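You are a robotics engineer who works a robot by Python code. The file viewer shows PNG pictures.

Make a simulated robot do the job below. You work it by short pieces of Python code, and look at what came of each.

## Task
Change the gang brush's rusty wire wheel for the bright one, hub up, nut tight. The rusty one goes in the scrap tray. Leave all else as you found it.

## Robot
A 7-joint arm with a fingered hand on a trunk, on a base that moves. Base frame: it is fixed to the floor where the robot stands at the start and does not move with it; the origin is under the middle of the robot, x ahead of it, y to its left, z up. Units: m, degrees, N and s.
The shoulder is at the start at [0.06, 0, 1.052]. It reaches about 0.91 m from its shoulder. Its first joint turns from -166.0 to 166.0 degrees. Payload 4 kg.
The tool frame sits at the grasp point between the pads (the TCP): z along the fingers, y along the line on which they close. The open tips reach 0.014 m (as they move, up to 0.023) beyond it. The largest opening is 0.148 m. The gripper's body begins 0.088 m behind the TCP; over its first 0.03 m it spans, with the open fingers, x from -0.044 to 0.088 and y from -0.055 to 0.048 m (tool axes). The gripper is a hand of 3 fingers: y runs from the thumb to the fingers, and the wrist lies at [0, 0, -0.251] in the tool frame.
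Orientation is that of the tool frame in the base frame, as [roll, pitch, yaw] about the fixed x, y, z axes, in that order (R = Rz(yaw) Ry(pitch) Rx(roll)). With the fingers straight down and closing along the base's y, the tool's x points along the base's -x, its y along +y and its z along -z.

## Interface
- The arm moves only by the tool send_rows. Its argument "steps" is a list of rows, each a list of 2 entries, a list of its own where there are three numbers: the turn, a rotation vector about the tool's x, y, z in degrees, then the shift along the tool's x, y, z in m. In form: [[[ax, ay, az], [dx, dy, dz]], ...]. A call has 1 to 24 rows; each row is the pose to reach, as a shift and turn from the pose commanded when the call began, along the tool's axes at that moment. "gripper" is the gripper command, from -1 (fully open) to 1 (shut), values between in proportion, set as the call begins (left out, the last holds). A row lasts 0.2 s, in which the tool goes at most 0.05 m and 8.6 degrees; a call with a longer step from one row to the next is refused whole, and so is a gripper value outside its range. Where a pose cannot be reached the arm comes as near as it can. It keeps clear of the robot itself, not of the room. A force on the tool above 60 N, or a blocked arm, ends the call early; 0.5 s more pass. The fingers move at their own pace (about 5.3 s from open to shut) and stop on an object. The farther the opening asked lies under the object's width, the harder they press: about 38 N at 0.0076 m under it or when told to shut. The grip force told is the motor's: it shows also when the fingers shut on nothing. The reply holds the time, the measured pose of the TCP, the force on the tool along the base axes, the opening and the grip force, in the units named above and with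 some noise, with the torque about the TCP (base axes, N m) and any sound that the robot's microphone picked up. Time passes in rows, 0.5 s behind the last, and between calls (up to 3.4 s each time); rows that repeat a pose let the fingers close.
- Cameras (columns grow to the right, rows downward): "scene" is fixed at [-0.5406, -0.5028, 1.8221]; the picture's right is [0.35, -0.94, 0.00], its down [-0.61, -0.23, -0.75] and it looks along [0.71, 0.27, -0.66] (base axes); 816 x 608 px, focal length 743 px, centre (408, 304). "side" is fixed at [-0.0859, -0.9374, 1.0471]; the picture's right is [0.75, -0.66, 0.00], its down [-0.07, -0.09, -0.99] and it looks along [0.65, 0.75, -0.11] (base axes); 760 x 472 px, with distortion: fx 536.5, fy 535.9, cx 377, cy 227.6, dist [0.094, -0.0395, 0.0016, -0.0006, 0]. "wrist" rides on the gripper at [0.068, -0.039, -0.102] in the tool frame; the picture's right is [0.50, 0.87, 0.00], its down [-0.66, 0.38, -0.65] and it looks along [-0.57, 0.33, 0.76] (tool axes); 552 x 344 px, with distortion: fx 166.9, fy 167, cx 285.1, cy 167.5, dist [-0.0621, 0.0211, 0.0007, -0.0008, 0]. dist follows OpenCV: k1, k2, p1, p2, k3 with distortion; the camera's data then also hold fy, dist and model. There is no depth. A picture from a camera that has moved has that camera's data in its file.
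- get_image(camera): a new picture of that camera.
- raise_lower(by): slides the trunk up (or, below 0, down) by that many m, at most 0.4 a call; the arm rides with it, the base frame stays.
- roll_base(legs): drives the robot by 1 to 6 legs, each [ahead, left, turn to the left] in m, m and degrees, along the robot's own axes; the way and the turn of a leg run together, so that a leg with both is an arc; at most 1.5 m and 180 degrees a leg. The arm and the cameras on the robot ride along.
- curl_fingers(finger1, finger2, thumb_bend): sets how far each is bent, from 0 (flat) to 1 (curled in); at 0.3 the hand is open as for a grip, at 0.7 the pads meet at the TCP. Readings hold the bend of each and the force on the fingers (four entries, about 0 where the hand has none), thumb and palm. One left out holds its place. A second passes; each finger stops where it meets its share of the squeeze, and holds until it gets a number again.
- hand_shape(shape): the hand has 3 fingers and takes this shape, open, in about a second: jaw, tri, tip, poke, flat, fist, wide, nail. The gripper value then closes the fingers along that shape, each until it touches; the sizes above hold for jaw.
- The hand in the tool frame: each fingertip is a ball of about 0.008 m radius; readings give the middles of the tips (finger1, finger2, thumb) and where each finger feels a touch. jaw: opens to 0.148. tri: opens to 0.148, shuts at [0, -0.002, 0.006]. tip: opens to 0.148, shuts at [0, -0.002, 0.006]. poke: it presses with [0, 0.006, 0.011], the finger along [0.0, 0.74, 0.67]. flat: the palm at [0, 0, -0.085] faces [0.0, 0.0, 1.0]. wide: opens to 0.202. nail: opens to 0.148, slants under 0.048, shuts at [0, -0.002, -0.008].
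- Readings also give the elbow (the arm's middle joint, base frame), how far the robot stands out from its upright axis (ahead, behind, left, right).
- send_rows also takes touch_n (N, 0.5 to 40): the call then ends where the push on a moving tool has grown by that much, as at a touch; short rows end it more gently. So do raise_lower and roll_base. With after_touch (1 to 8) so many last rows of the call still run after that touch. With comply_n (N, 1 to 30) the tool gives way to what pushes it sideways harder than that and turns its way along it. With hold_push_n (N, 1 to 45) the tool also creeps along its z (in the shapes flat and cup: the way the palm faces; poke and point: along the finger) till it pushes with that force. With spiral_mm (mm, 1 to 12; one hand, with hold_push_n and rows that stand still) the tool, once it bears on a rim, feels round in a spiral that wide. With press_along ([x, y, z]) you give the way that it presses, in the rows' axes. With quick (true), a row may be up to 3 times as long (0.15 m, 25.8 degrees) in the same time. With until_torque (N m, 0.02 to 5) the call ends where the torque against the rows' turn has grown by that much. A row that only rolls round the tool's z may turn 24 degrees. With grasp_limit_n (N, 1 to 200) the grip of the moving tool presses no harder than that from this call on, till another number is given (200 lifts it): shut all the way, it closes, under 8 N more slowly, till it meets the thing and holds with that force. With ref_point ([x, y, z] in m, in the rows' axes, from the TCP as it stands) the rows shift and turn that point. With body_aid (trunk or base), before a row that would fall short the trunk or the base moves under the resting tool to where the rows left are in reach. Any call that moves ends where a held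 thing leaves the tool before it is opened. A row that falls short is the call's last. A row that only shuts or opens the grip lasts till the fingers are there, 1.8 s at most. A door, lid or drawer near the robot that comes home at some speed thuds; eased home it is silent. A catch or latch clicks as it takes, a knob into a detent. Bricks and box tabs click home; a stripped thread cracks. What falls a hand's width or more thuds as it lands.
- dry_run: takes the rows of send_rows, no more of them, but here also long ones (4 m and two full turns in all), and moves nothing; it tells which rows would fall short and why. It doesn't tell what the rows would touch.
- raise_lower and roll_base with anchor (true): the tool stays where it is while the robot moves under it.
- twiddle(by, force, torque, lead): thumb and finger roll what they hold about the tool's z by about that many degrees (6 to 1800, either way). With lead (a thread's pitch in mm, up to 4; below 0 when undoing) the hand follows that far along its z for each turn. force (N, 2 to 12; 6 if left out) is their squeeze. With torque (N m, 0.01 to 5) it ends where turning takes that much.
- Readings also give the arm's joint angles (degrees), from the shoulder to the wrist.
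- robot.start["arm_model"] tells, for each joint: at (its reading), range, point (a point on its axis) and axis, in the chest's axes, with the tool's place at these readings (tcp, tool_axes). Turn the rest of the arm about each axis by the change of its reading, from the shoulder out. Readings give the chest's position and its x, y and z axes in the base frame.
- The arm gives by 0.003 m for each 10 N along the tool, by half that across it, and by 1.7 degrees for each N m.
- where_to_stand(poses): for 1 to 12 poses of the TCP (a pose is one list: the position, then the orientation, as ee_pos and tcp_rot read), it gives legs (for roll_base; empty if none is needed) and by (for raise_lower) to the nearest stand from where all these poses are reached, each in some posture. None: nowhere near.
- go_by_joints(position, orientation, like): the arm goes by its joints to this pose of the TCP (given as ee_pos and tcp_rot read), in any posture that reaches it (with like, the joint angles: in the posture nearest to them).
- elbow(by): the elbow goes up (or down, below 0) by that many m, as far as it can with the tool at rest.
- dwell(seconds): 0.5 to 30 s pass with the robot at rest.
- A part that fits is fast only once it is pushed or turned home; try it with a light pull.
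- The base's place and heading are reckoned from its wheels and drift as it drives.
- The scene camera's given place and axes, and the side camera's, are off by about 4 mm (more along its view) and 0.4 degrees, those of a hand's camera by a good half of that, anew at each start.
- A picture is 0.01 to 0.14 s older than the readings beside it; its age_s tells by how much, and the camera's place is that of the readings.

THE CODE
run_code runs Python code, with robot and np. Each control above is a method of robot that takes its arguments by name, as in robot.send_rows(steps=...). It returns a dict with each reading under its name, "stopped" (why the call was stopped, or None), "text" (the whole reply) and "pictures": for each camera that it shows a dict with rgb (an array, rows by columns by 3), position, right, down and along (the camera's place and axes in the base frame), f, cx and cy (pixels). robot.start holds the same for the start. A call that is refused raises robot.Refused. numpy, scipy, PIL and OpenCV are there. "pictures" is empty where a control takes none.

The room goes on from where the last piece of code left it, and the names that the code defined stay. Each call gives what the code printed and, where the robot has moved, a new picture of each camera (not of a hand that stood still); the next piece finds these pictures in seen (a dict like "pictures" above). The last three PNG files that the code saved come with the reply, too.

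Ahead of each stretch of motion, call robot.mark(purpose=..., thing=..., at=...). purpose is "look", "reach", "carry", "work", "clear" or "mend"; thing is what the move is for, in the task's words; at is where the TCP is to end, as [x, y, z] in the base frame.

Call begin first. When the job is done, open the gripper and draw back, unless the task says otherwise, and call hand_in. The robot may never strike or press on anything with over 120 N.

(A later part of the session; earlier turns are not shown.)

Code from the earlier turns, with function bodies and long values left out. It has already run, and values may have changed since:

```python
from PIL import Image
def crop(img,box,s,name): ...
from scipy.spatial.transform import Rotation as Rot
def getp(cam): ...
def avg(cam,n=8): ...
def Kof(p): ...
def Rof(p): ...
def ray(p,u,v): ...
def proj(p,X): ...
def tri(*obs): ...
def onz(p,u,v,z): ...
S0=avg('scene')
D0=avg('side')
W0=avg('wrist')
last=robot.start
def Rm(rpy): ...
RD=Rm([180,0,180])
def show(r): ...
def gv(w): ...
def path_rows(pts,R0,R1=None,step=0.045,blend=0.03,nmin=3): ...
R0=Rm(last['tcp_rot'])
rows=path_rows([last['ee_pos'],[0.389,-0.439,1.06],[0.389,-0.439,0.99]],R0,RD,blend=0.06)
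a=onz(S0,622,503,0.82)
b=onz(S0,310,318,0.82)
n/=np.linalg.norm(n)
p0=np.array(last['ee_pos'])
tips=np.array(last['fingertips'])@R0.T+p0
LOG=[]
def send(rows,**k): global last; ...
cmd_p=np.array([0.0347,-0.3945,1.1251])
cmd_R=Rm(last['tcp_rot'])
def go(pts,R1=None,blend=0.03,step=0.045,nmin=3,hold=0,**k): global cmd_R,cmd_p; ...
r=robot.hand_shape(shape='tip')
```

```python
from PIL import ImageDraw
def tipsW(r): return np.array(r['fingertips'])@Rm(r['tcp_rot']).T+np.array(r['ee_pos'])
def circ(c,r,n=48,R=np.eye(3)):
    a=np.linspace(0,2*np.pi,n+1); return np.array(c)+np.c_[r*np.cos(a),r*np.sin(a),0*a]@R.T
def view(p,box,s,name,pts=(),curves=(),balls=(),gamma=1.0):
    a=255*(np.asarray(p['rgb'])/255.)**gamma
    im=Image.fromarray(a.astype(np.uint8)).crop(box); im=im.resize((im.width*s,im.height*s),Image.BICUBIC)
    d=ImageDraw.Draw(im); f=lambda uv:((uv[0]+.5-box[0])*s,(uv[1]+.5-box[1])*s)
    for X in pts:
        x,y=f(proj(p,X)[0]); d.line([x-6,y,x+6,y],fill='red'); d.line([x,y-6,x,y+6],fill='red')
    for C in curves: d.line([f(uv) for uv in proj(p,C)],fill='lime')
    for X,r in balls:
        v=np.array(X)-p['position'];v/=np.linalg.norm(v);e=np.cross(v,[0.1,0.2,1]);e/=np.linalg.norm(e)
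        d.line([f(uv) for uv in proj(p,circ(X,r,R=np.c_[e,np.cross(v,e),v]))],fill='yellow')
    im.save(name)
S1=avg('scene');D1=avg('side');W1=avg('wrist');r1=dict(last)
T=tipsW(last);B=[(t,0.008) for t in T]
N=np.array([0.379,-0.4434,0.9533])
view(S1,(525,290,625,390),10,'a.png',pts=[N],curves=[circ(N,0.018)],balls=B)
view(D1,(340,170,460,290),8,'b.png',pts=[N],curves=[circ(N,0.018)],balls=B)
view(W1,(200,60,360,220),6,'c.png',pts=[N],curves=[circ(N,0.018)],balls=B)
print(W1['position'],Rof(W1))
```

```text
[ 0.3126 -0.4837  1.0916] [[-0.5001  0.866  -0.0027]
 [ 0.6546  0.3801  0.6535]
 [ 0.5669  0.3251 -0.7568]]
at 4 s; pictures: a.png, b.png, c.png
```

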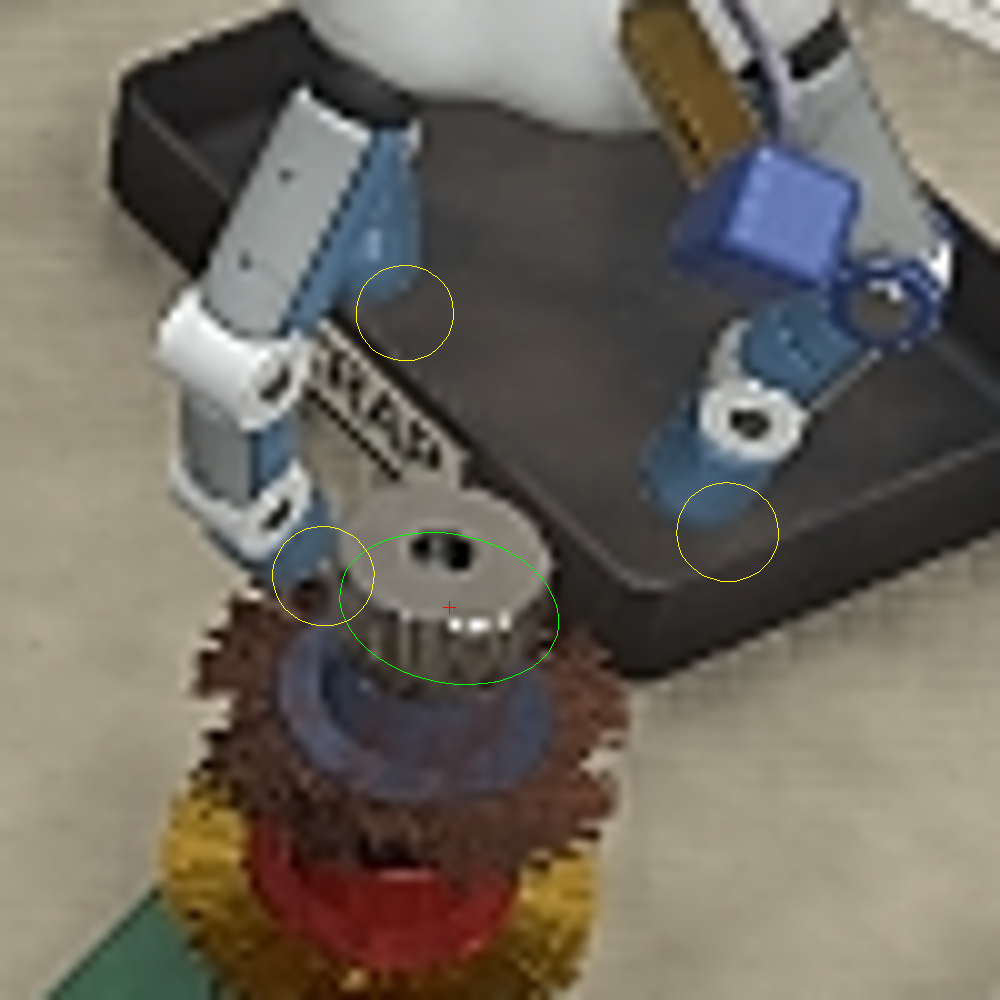

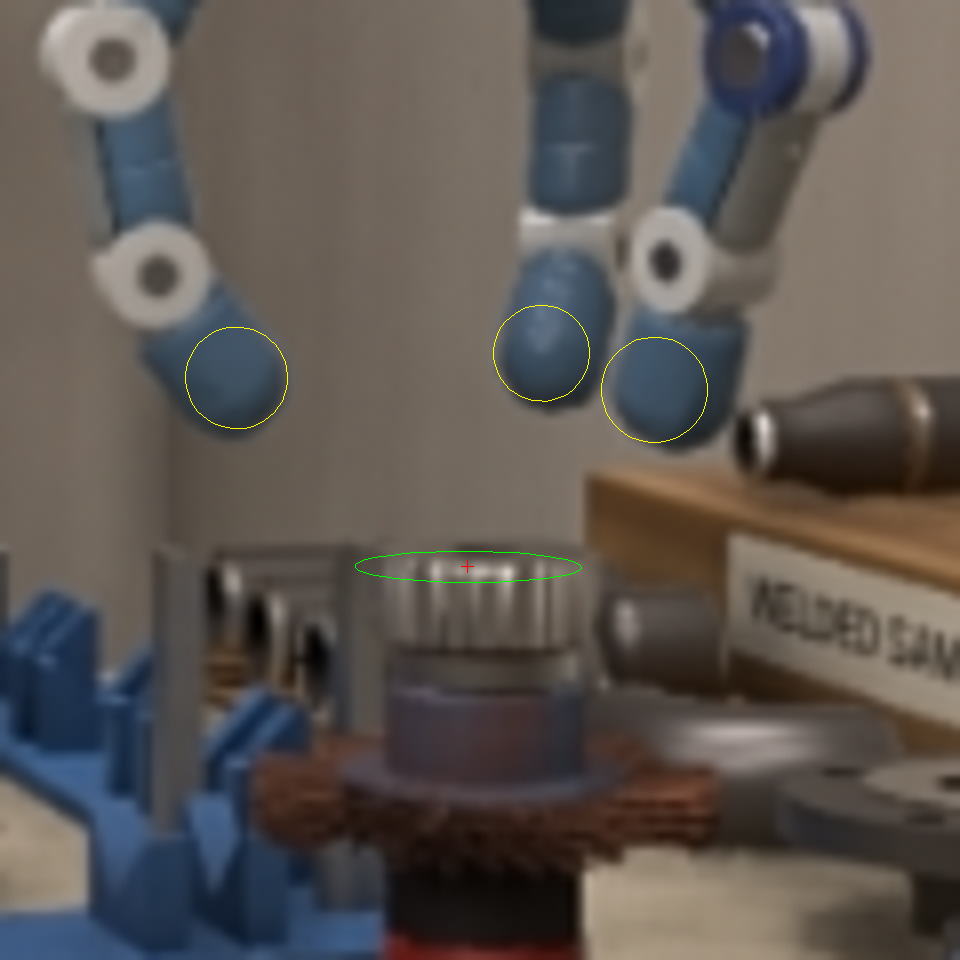

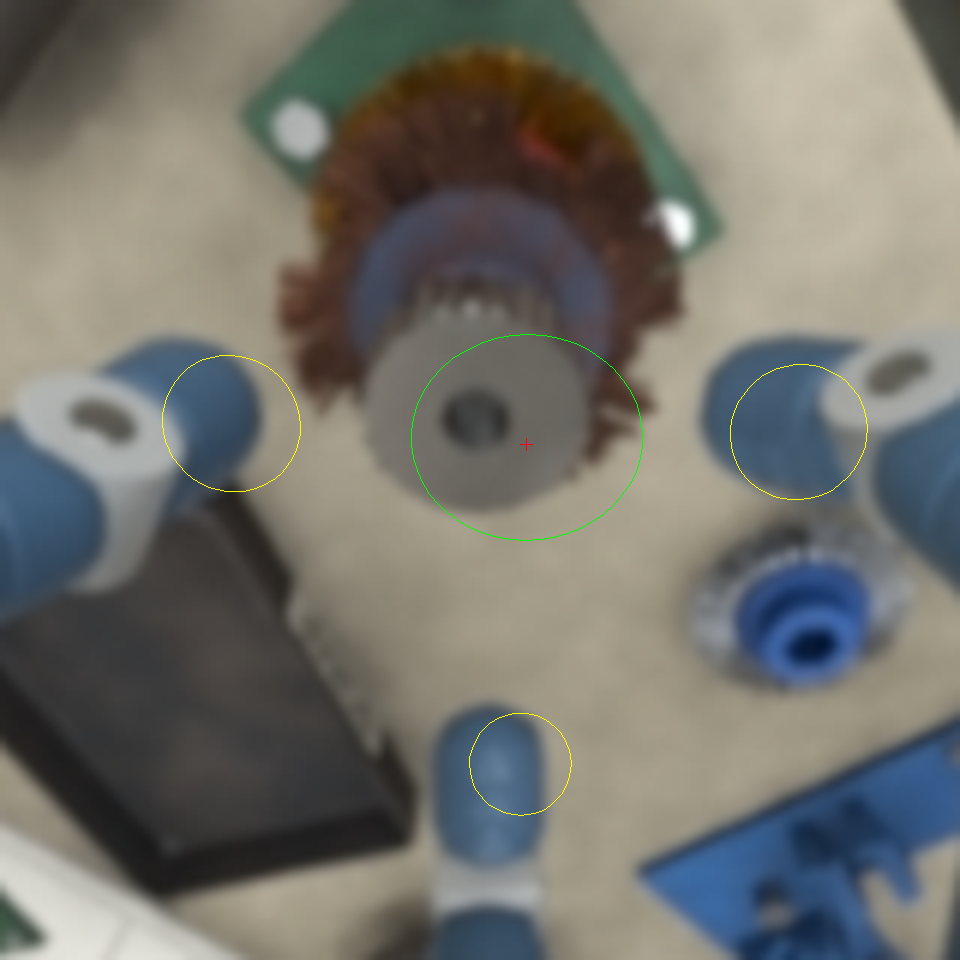

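```python
print(tri((S1,568.6+3.1,344.5+5.7),(D1,400.25-.85,238.9-.8),(W1,200+476/6-.5+5.5,60+417/6-.5+2.3)))
view(S1,(450,310,660,450),5,'a.png')
view(W1,(130,0,370,230),5,'b.png')
view(D1,(325,270,485,370),7,'c.png')
```

```text
(array([ 0.3771, -0.4476,  0.9565]), [0.0004631059962800398, 0.00036608627497850384, 0.0003945504356156174])
at 4 s; pictures: a.png, b.png, c.png
```

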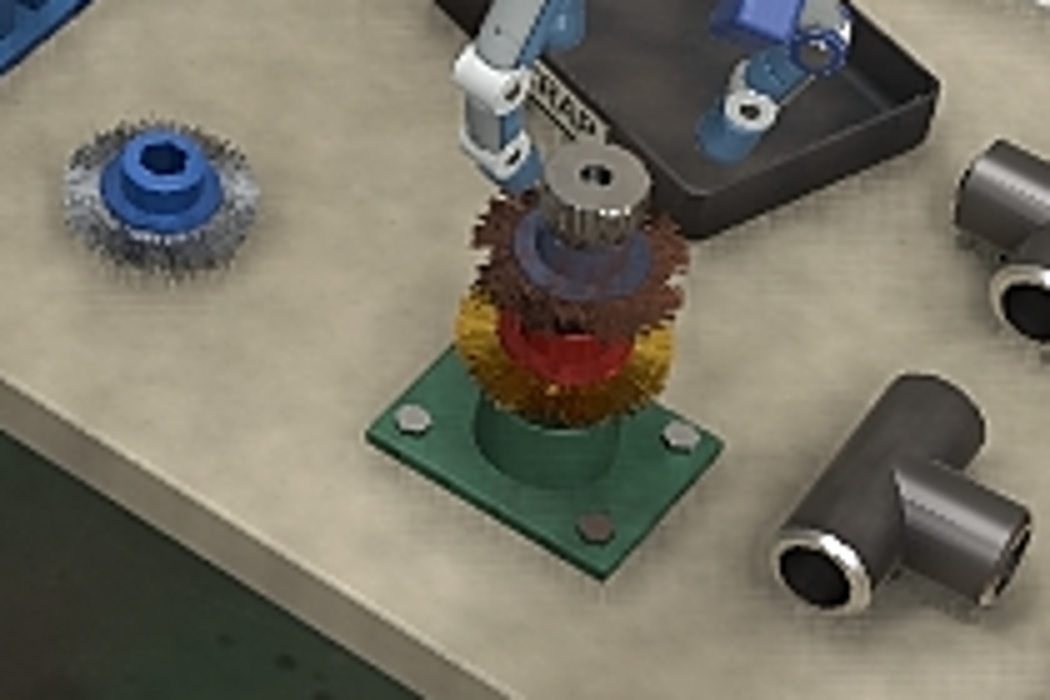

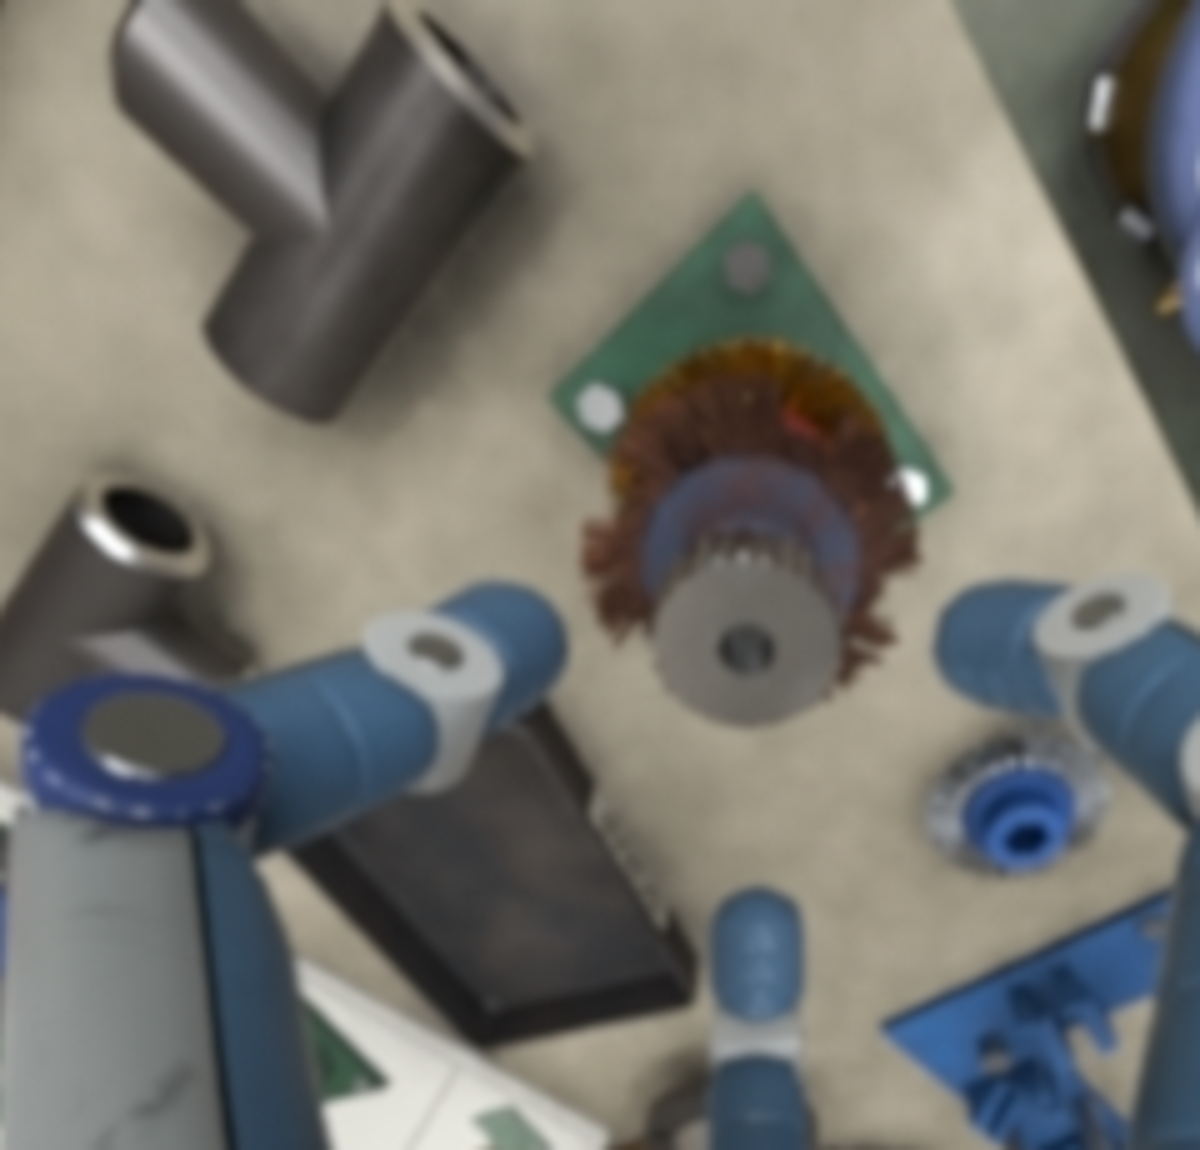

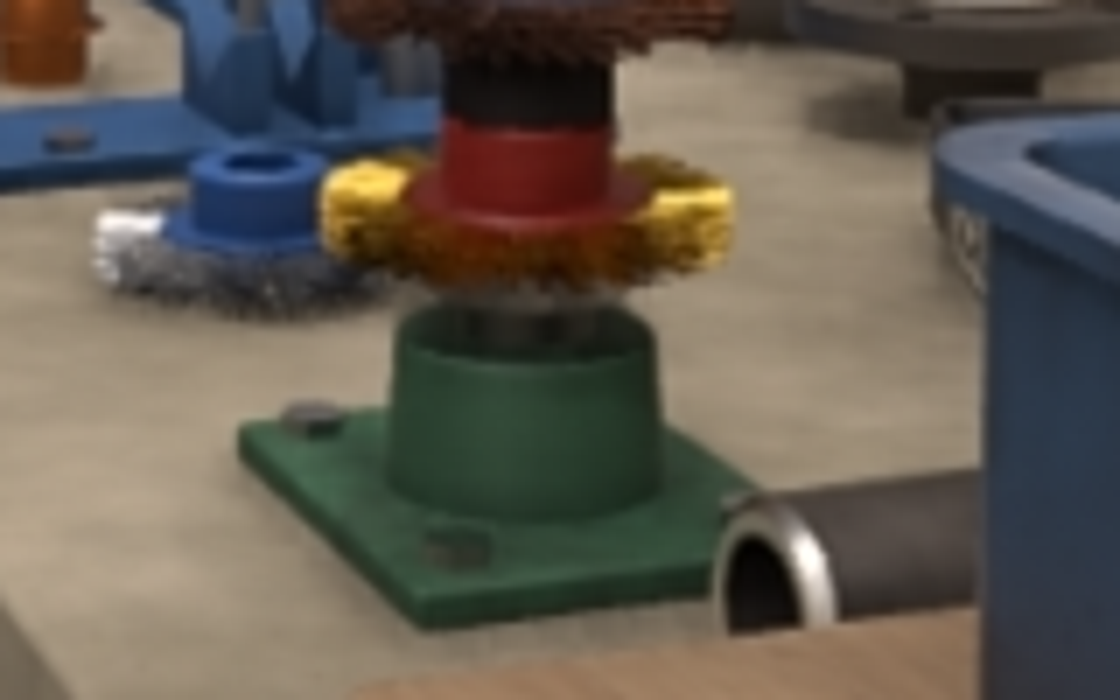

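```python
from scipy.optimize import least_squares
def px(x0,y0,s): return lambda x,y:(x0+x/s-.5,y0+y/s-.5)
sa=px(450,310,5);wa=px(130,0,5);da=px(325,270,7);w0=px(160,130,6);sb=px(525,290,10);db=px(340,170,8);wb=px(200,60,6);s0=px(510,270,5)
for p,n in [(S0,'scene'),(S1,'scene'),(D0,'side'),(D1,'side'),(W0,'wrist'),(W1,'wrist')]: p['name']=n
LM={'nut':[(S1,568.6,344.5),(D1,400.25,238.6),(W1,*wb(476,416)),(W0,*w0(246,415))],
'bright':[(S1,*sa(163,158)),(D1,*da(261,161)),(W1,*wa(1025,837)),(W0,*w0(559,417))],
'b1':[(S1,*sa(412,417)),(D1,*da(313,411)),(W1,*wa(908,487)),(W0,*w0(423,247))],
'b2':[(S1,*sa(596,526)),(D1,*da(460,536)),(W1,*wa(747,268)),(W0,*w0(302,158))],
'b3':[(S1,*sa(681,434)),(W1,*wa(600,407)),(W0,*w0(247,213))],
'c1':[(S1,*sa(366,433)),(D1,*da(238,427)),(W1,*wa(954,491)),(W0,*w0(458,241))],
'c2':[(S1,*sa(603,572)),(D1,*da(421,600)),(W1,*wa(753,189))],
'c3':[(S1,*sa(725,441)),(W1,*wa(548,399)),(W0,*w0(221,203))],
't1':[(S0,*s0(134,140)),(W1,*wa(692,1003)),(W0,*w0(376,513))],
't2':[(S0,*s0(365,48)),(W1,*wa(482,1049)),(W0,*w0(246,536))],
'tf':[(S0,*s0(358,100)),(W1,*wa(492,1006))],
'pipe2':[(S0,*s0(738,505)),(W1,*wa(145,522))],
'pipe1':[(S1,*sa(821,572)),(W1,*wa(460,65)),(W0,*w0(141,106)),(D1,*da(772,597))],
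}
T0=tipsW(robot.start);T1=tipsW(r1)
KN=[(S1,*sb(293,528),T1[0],1.0),(S1,*sb(372,252),T1[1],.6),(S1,*sb(697,474),T1[2],.5),
(D1,*db(236,384),T1[0],.5),(D1,*db(549,360),T1[1],.5),(D1,*db(666,395),T1[2],.5),
(W1,*wb(772,410),T1[0],1),(W1,*wb(489,757),T1[1],.7),(W1,*wb(190,410),T1[2],1),
(S0,439.2,461.2,T0[0],1.5),(S0,558.2,443.3,T0[2],1.5),(D0,143.5,91.4,T0[1],1.5),(D0,98.9,66.4,T0[2],1.5)]
CI={'scene':0,'side':6,'wrist':12}
def corr(p,c):
    q=dict(p);i=CI[p['name']];R=Rof(p)
    q['position']=np.array(p['position'])+R.T@c[i:i+3]
    R=Rot.from_rotvec(c[i+3:i+6]).as_matrix()@R
    q['right'],q['down'],q['along']=R; return q
def BA():
    names=list(LM);X0=np.concatenate([tri(*LM[n])[0] for n in names])
    sig=np.array([.004,.004,.008,.007,.007,.007]*2+[.0025,.0025,.004,.005,.005,.005])
    def res(x):
        c=x[:18];o=[c/sig]
        for j,n in enumerate(names):
            for p,u,v in LM[n]: o.append((proj(corr(p,c),x[18+3*j:21+3*j])[0]-[u,v])/0.5)
        for p,u,v,X,s in KN: o.append((proj(corr(p,c),X)[0]-[u,v])/s)
        return np.concatenate(o)
    s=least_squares(res,np.r_[np.zeros(18),X0],loss='soft_l1',x_scale=0.005)
    print('rms',np.sqrt(np.mean(s.fun**2)),s.x[:18].reshape(3,6)); print(s.fun[-2*len(KN):].reshape(-1,2).round(1).tolist())
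    L={n:s.x[18+3*j:21+3*j] for j,n in enumerate(names)}
    for n in L: print(n,L[n])
    return s.x[:18],L
CC,L=BA()
print('plate centre',(L['c1']+L['c3'])/2,(L['b1']+L['b3'])/2)
def shot(cam,n=6):
    p=avg(cam,n);p['name']=cam;q=corr(p,CC);q['raw']=p;return q
view(corr(W1,CC),(310,140,360,185),20,'a.png')
view(corr(S1,CC),(458,325,508,370),20,'b.png')
view(corr(S0,CC),(570,145,630,210),15,'c.png')
```

```text
rms 0.605800525204668 [[-0.001   0.0032  0.0071  0.0041 -0.0063 -0.0054]
 [-0.0015  0.0002  0.     -0.0009 -0.0007  0.009 ]
 [ 0.0039  0.0008  0.0007  0.0095 -0.0054  0.0024]]
[[-0.1, -0.8], [-0.1, 0.7], [-0.1, -0.1], [2.0, -1.1], [-0.1, -0.6], [-0.9, 0.1], [-1.7, 1.0], [0.1, -1.7], [0.4, -0.7], [-0.9, -0.2], [-0.8, 0.4], [-0.4, 0.4], [0.2, 0.2]]
nut [ 0.3771 -0.448   0.9567]
bright [ 0.4474 -0.2872  0.8467]
b1 [ 0.3654 -0.4025  0.8322]
b2 [ 0.3398 -0.4726  0.8316]
b3 [ 0.3914 -0.4925  0.8314]
c1 [ 0.3594 -0.3876  0.8262]
c2 [ 0.3247 -0.4792  0.8257]
c3 [ 0.399  -0.5072  0.8251]
t1 [ 0.6054 -0.3545  0.8474]
t2 [ 0.7067 -0.4288  0.8379]
tf [ 0.6844 -0.4323  0.8279]
pipe2 [ 0.4881 -0.6025  0.8409]
pipe1 [ 0.3369 -0.5475  0.8422]
plate centre [ 0.3792 -0.4474  0.8257] [ 0.3784 -0.4475  0.8318]
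at 4 s; pictures: a.png, b.png, c.png
```

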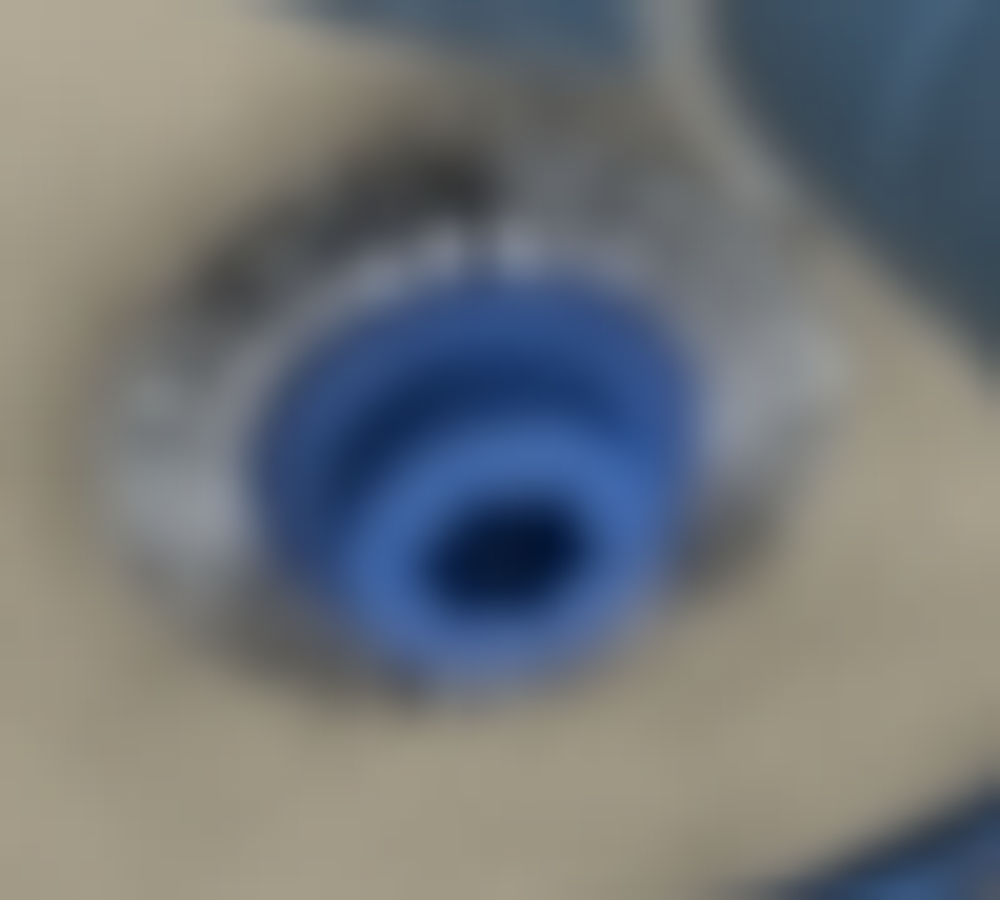

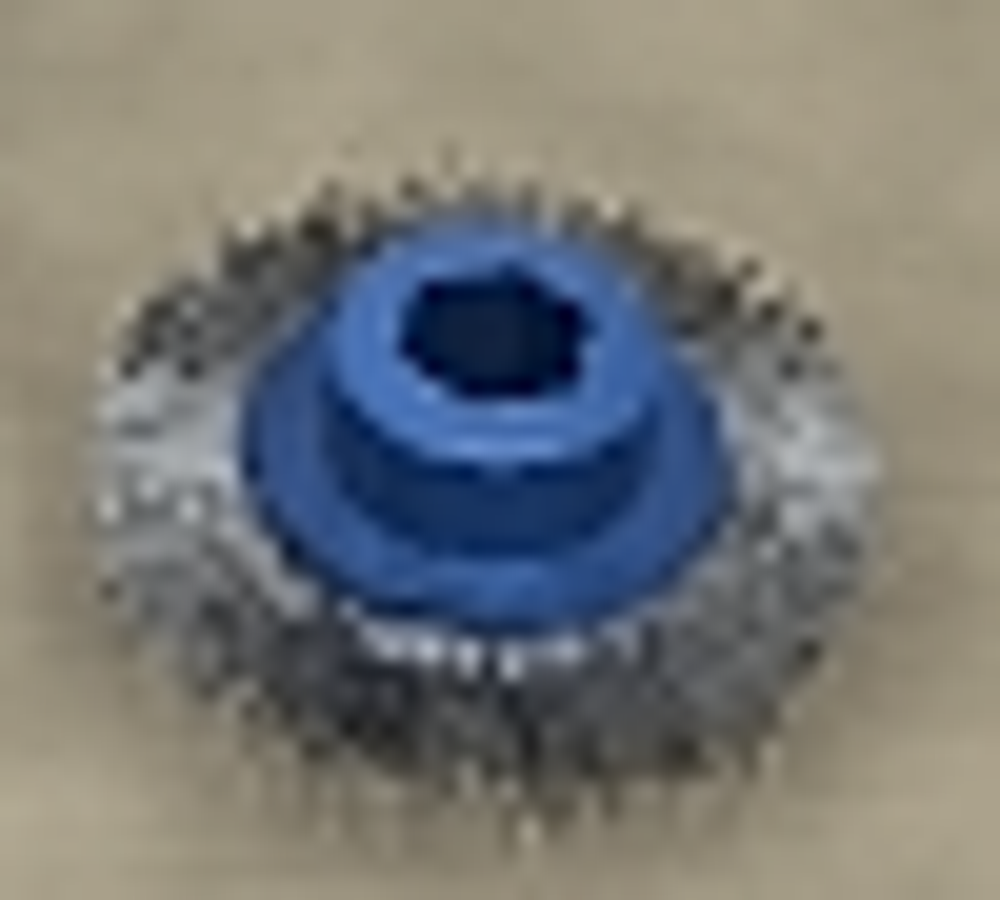

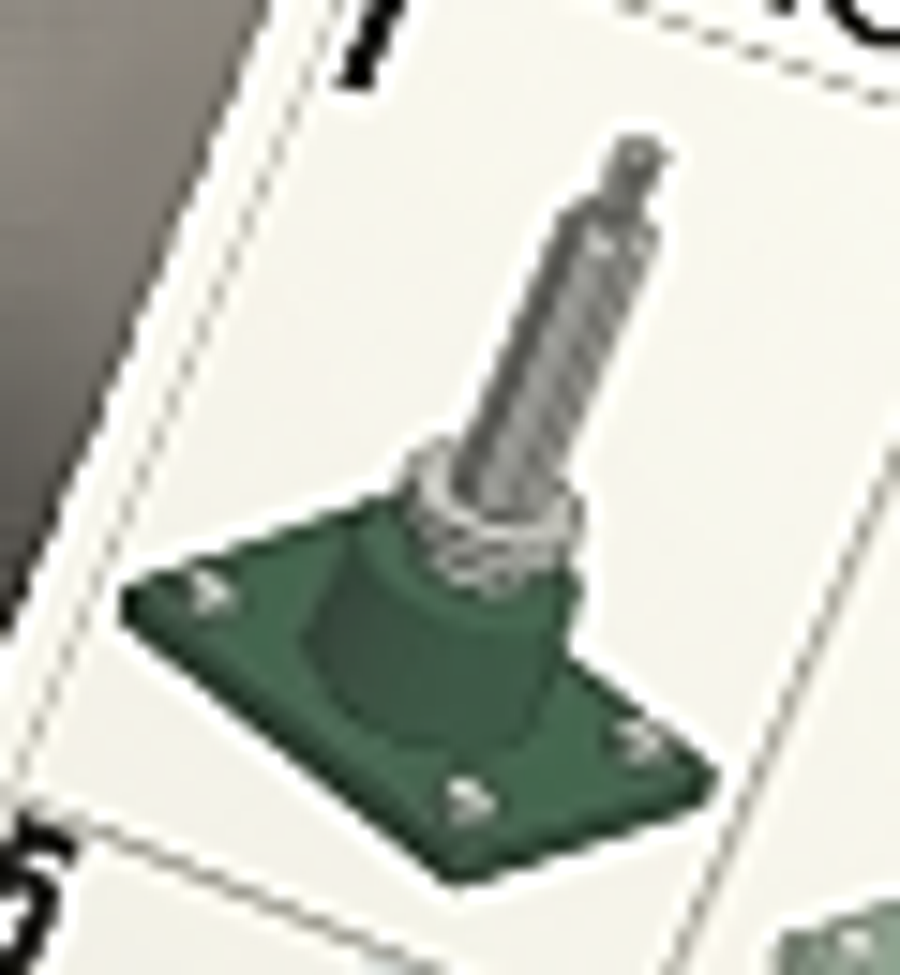

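```python
cmd_p=np.array(last['ee_pos'])
AX=np.array([0.3773,-0.4478])
robot.mark(purpose='reach',thing='nut',at=[*AX,0.955])
go([[*AX,0.975],[*AX,0.955]],blend=0.01,step=0.012,gripper=gv(0.048))
S2=shot('scene');D2=shot('side');W2=shot('wrist');r2=dict(last)
T=tipsW(last);B=[(t,0.008) for t in T];N=L['nut']
view(S2,(525,300,625,400),9,'a.png',pts=[N],curves=[circ(N,0.018)],balls=B)
view(D2,(340,200,460,300),8,'b.png',pts=[N],curves=[circ(N,0.018)],balls=B)
view(W2,(220,90,340,210),8,'c.png',pts=[N],curves=[circ(N,0.018)],balls=B)
print(W2['raw']['position']-last['ee_pos'])
```

```text
t: 5.8
ee_pos: [0.3791, -0.448, 0.956]
tcp_rot: [-179.9, -0.1, 180.0]
wrist_force: [0.8, -0.3, 0.2]
ft_torque: [0.02, -0.02, -0.02]
gripper_width: 0.0472
finger_force: 0.0
shape: tip
bend: [0.57, 0.57, 0.57]
finger forces: [0.0, 0.0, 0.0, 0.1, 0.0, 0.0]
fingertips: [[0.027, 0.016, 0.0061], [-0.0268, 0.0154, 0.006], [0.0001, -0.0309, 0.0058]]
joint angles: [-91.8, -54.2, -115.1, 74.1, -48.3, 80.1, -116.1]
elbow: [0.1012, -0.2768, 1.2374]
joints allow a turn about the tool's z of: [300.0, -60.0]
trunk travel left (down, up): [-0.487, 0.103]
robot x, y, heading: [0.0031, -0.001, -0.2]
stands out: [0.445, 0.285, 0.374, 0.52]
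chest position: [0.0009, -0.0, 1.0524]
chest axes: [[1.0, 0.0, 0.0001], [0.0, 1.0, 0.0001], [-0.0001, -0.0001, 1.0]]
[-0.0683 -0.0401  0.1007]
at 6 s; pictures: scene, wrist, side, a.png, b.png, c.png
```

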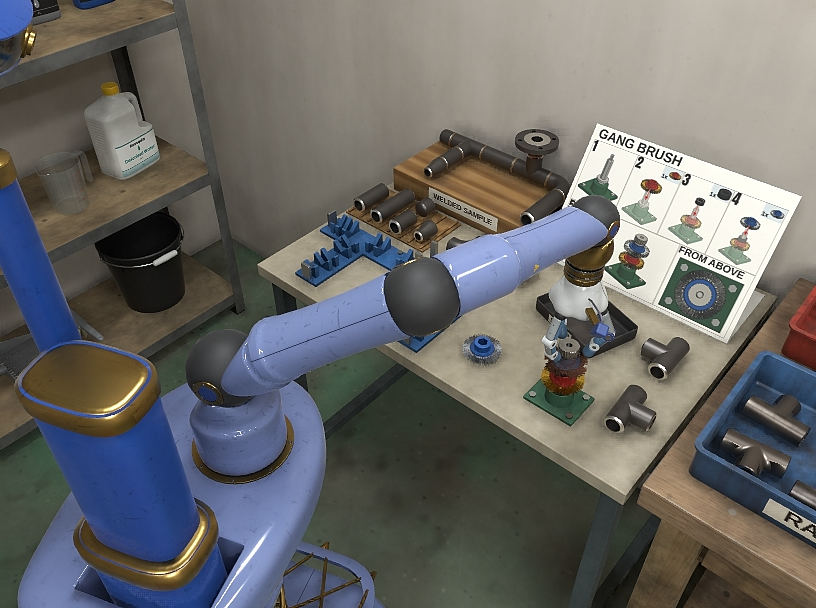

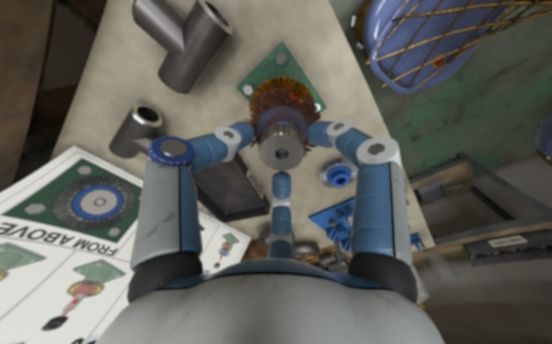

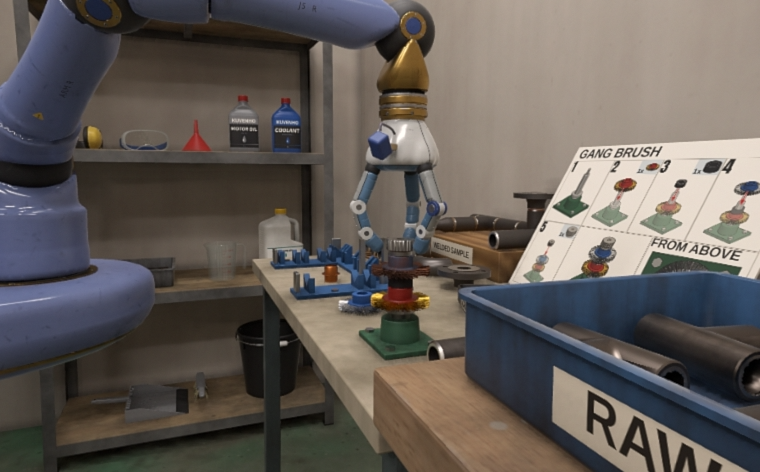

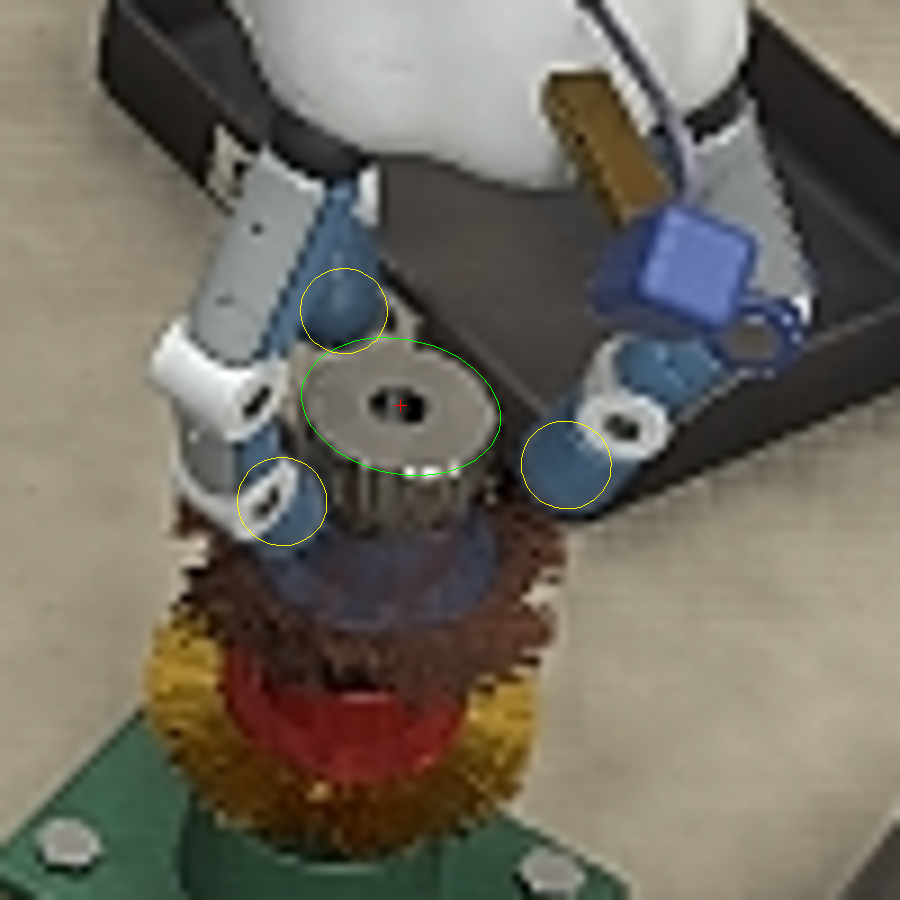

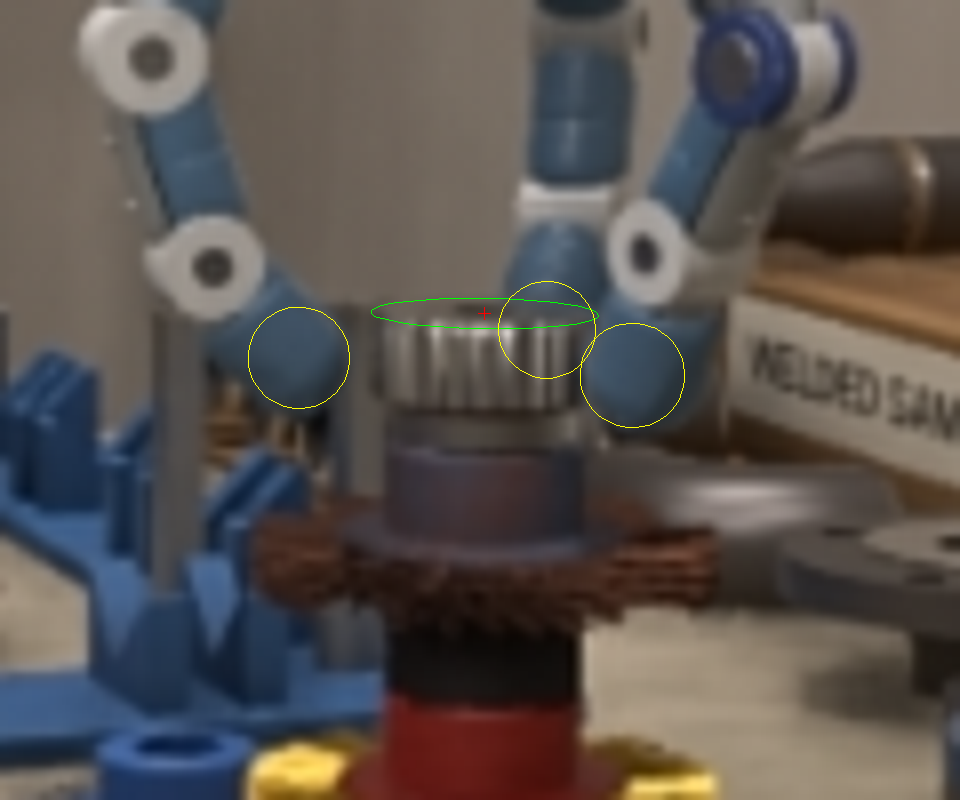

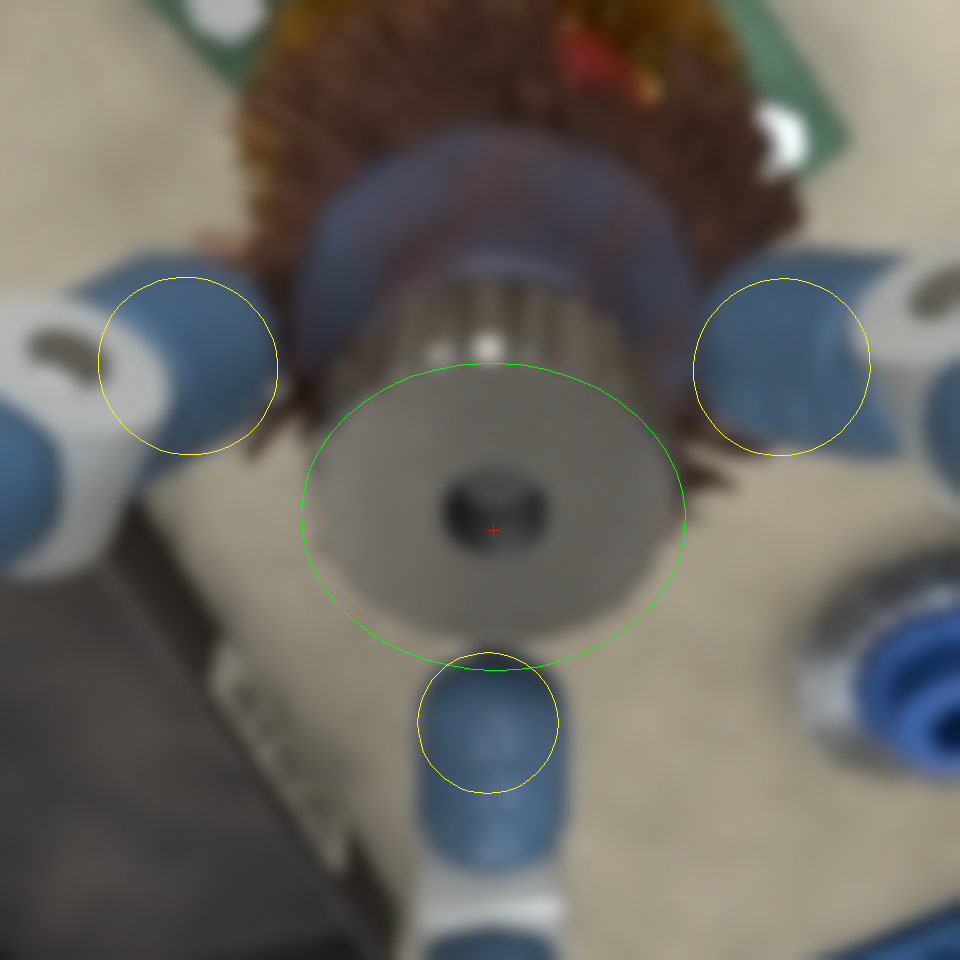

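```python
print(proj(W2,T.mean(0)+[0,0,0.007]), px(220,90,8)(495,514), onz(W2,*px(220,90,8)(495,514),T.mean(0)[2]+0.007)-T.mean(0))
cmd_p=np.array([0.3785,-0.4477,0.9553])
def cen(r):
    t=np.array(r['fingertips'])[:,:2]
    A=2*(t[1:]-t[0]);b=(t[1:]**2).sum(1)-(t[0]**2).sum();c=np.linalg.solve(A,b);return c,np.linalg.norm(t[0]-c)
robot.mark(purpose='reach',thing='nut',at=[0.3775,-0.4480,0.955])
r=go([[0.3775,-0.4480,0.955]],nmin=2,hold=2,gripper=1,grasp_limit_n=10)
print(cen(r))
```

```text
[[280.1339 157.9356]] (281.375, 153.75) [-0.0039 -0.0011  0.007 ]
t: 7.9
ee_pos: [0.3779, -0.4478, 0.9558]
tcp_rot: [-179.9, -0.1, 180.0]
wrist_force: [-0.8, 0.4, -0.5]
mean force: [-0.84, 1.37, -0.14]
ft_torque: [0.02, 0.02, 0.02]
gripper_width: 0.0314
finger_force: 6.8
shape: tip
bend: [0.61, 0.63, 0.61]
finger forces: [7.1, 5.7, 0.1, 0.0, 5.2, 0.0]
fingertips: [[0.0207, 0.0118, 0.0055], [-0.019, 0.0107, 0.0067], [0.0004, -0.0235, 0.0063]]
touch: [[0.0157, 0.0093, 0.0061], [-0.0136, 0.0085, 0.0064], [-0.0009, -0.0178, 0.006]]
joint angles: [-91.5, -54.1, -115.0, 74.3, -48.3, 80.1, -116.1]
elbow: [0.1013, -0.283, 1.2371]
joints allow a turn about the tool's z of: [300.0, -60.0]
trunk travel left (down, up): [-0.487, 0.103]
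robot x, y, heading: [0.0031, -0.001, -0.2]
stands out: [0.438, 0.285, 0.374, 0.515]
chest position: [0.001, 0.0001, 1.0523]
chest axes: [[1.0, 0.0, 0.0], [0.0, 1.0, 0.0001], [0.0, -0.0001, 1.0]]
(array([ 0.0012, -0.0005]), np.float64(0.023054636381881242))
at 8 s; pictures: scene, wrist, side
```

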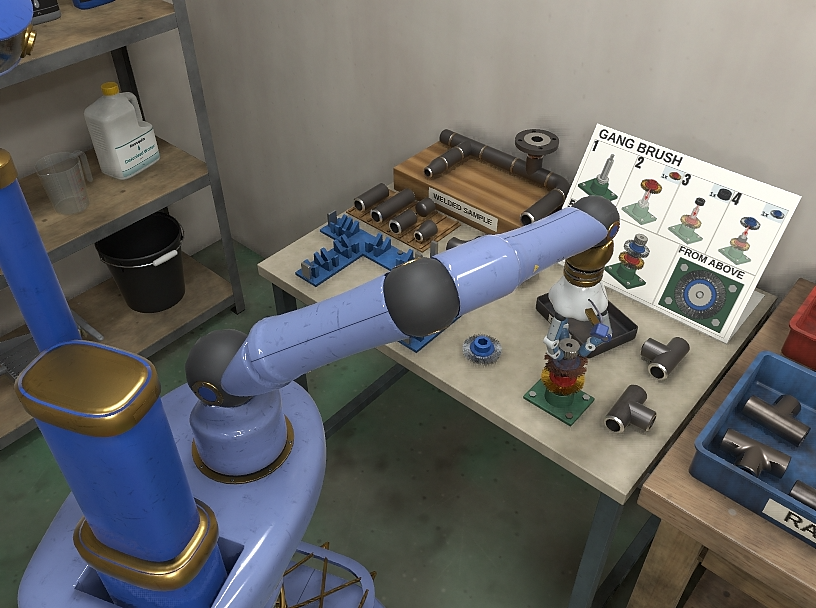

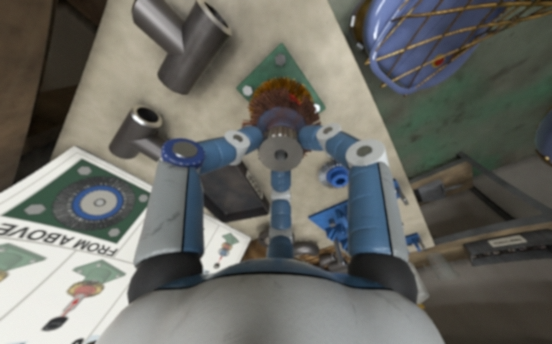

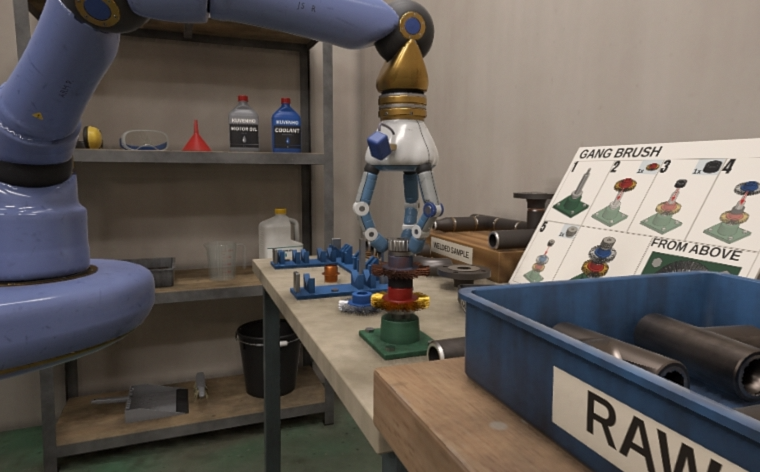

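```python
S3=shot('scene');D3=shot('side');W3=shot('wrist');r3=dict(last)
robot.mark(purpose='work',thing='nut',at=[0.3775,-0.448,0.962])
def tw(**k):
    global last
    r=robot.twiddle(**k);last=r;LOG.append({a:b for a,b in r.items() if a!='pictures'});print(r['text']);return r
r=tw(by=-720,force=10,lead=-1.5)
S4=shot('scene');D4=shot('side');W4=shot('wrist');r4=dict(last)
def pair(ps,box,s,name,gamma=1.0):
    ims=[Image.fromarray((255*(np.asarray(p['rgb'])/255.)**gamma).astype(np.uint8)).crop(box) for p in ps]
    ims=[i.resize((i.width*s,i.height*s),Image.BICUBIC) for i in ims]
    o=Image.new('RGB',(sum(i.width for i in ims),ims[0].height))
    for k,i in enumerate(ims): o.paste(i,(k*i.width,0))
    o.save(name)
pair([D3,D4],(360,215,440,295),8,'a.png');pair([W3,W4],(240,90,320,190),8,'b.png')
```

```text
t: 66.1
ee_pos: [0.3769, -0.4486, 0.9572]
tcp_rot: [179.4, -0.2, 179.8]
wrist_force: [-0.7, 0.4, 0.1]
mean force: [-0.09, 0.26, -0.11]
ft_torque: [-0.02, 0.0, 0.01]
gripper_width: 0.0411
finger_force: 0.0
shape: tip
bend: [0.59, 0.59, 0.59]
finger forces: [0.0, 0.0, 0.0, 0.1, 0.0, 0.1]
fingertips: [[0.0248, 0.0139, 0.0059], [-0.0244, 0.015, 0.0058], [-0.0003, -0.029, 0.0069]]
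joint angles: [-88.1, -64.4, -98.6, 73.4, -62.7, 89.9, -110.4]
elbow: [0.0867, -0.3089, 1.1947]
trunk travel left (down, up): [-0.488, 0.102]
robot x, y, heading: [0.0031, -0.001, -0.2]
stands out: [0.44, 0.285, 0.374, 0.519]
chest position: [0.001, 0.0001, 1.0524]
chest axes: [[1.0, 0.0, 0.0], [0.0, 1.0, 0.0001], [0.0, -0.0001, 1.0]]
fingers rolled: -720.0
strokes: 6
at 66 s; pictures: scene, wrist, side, a.png, b.png
```

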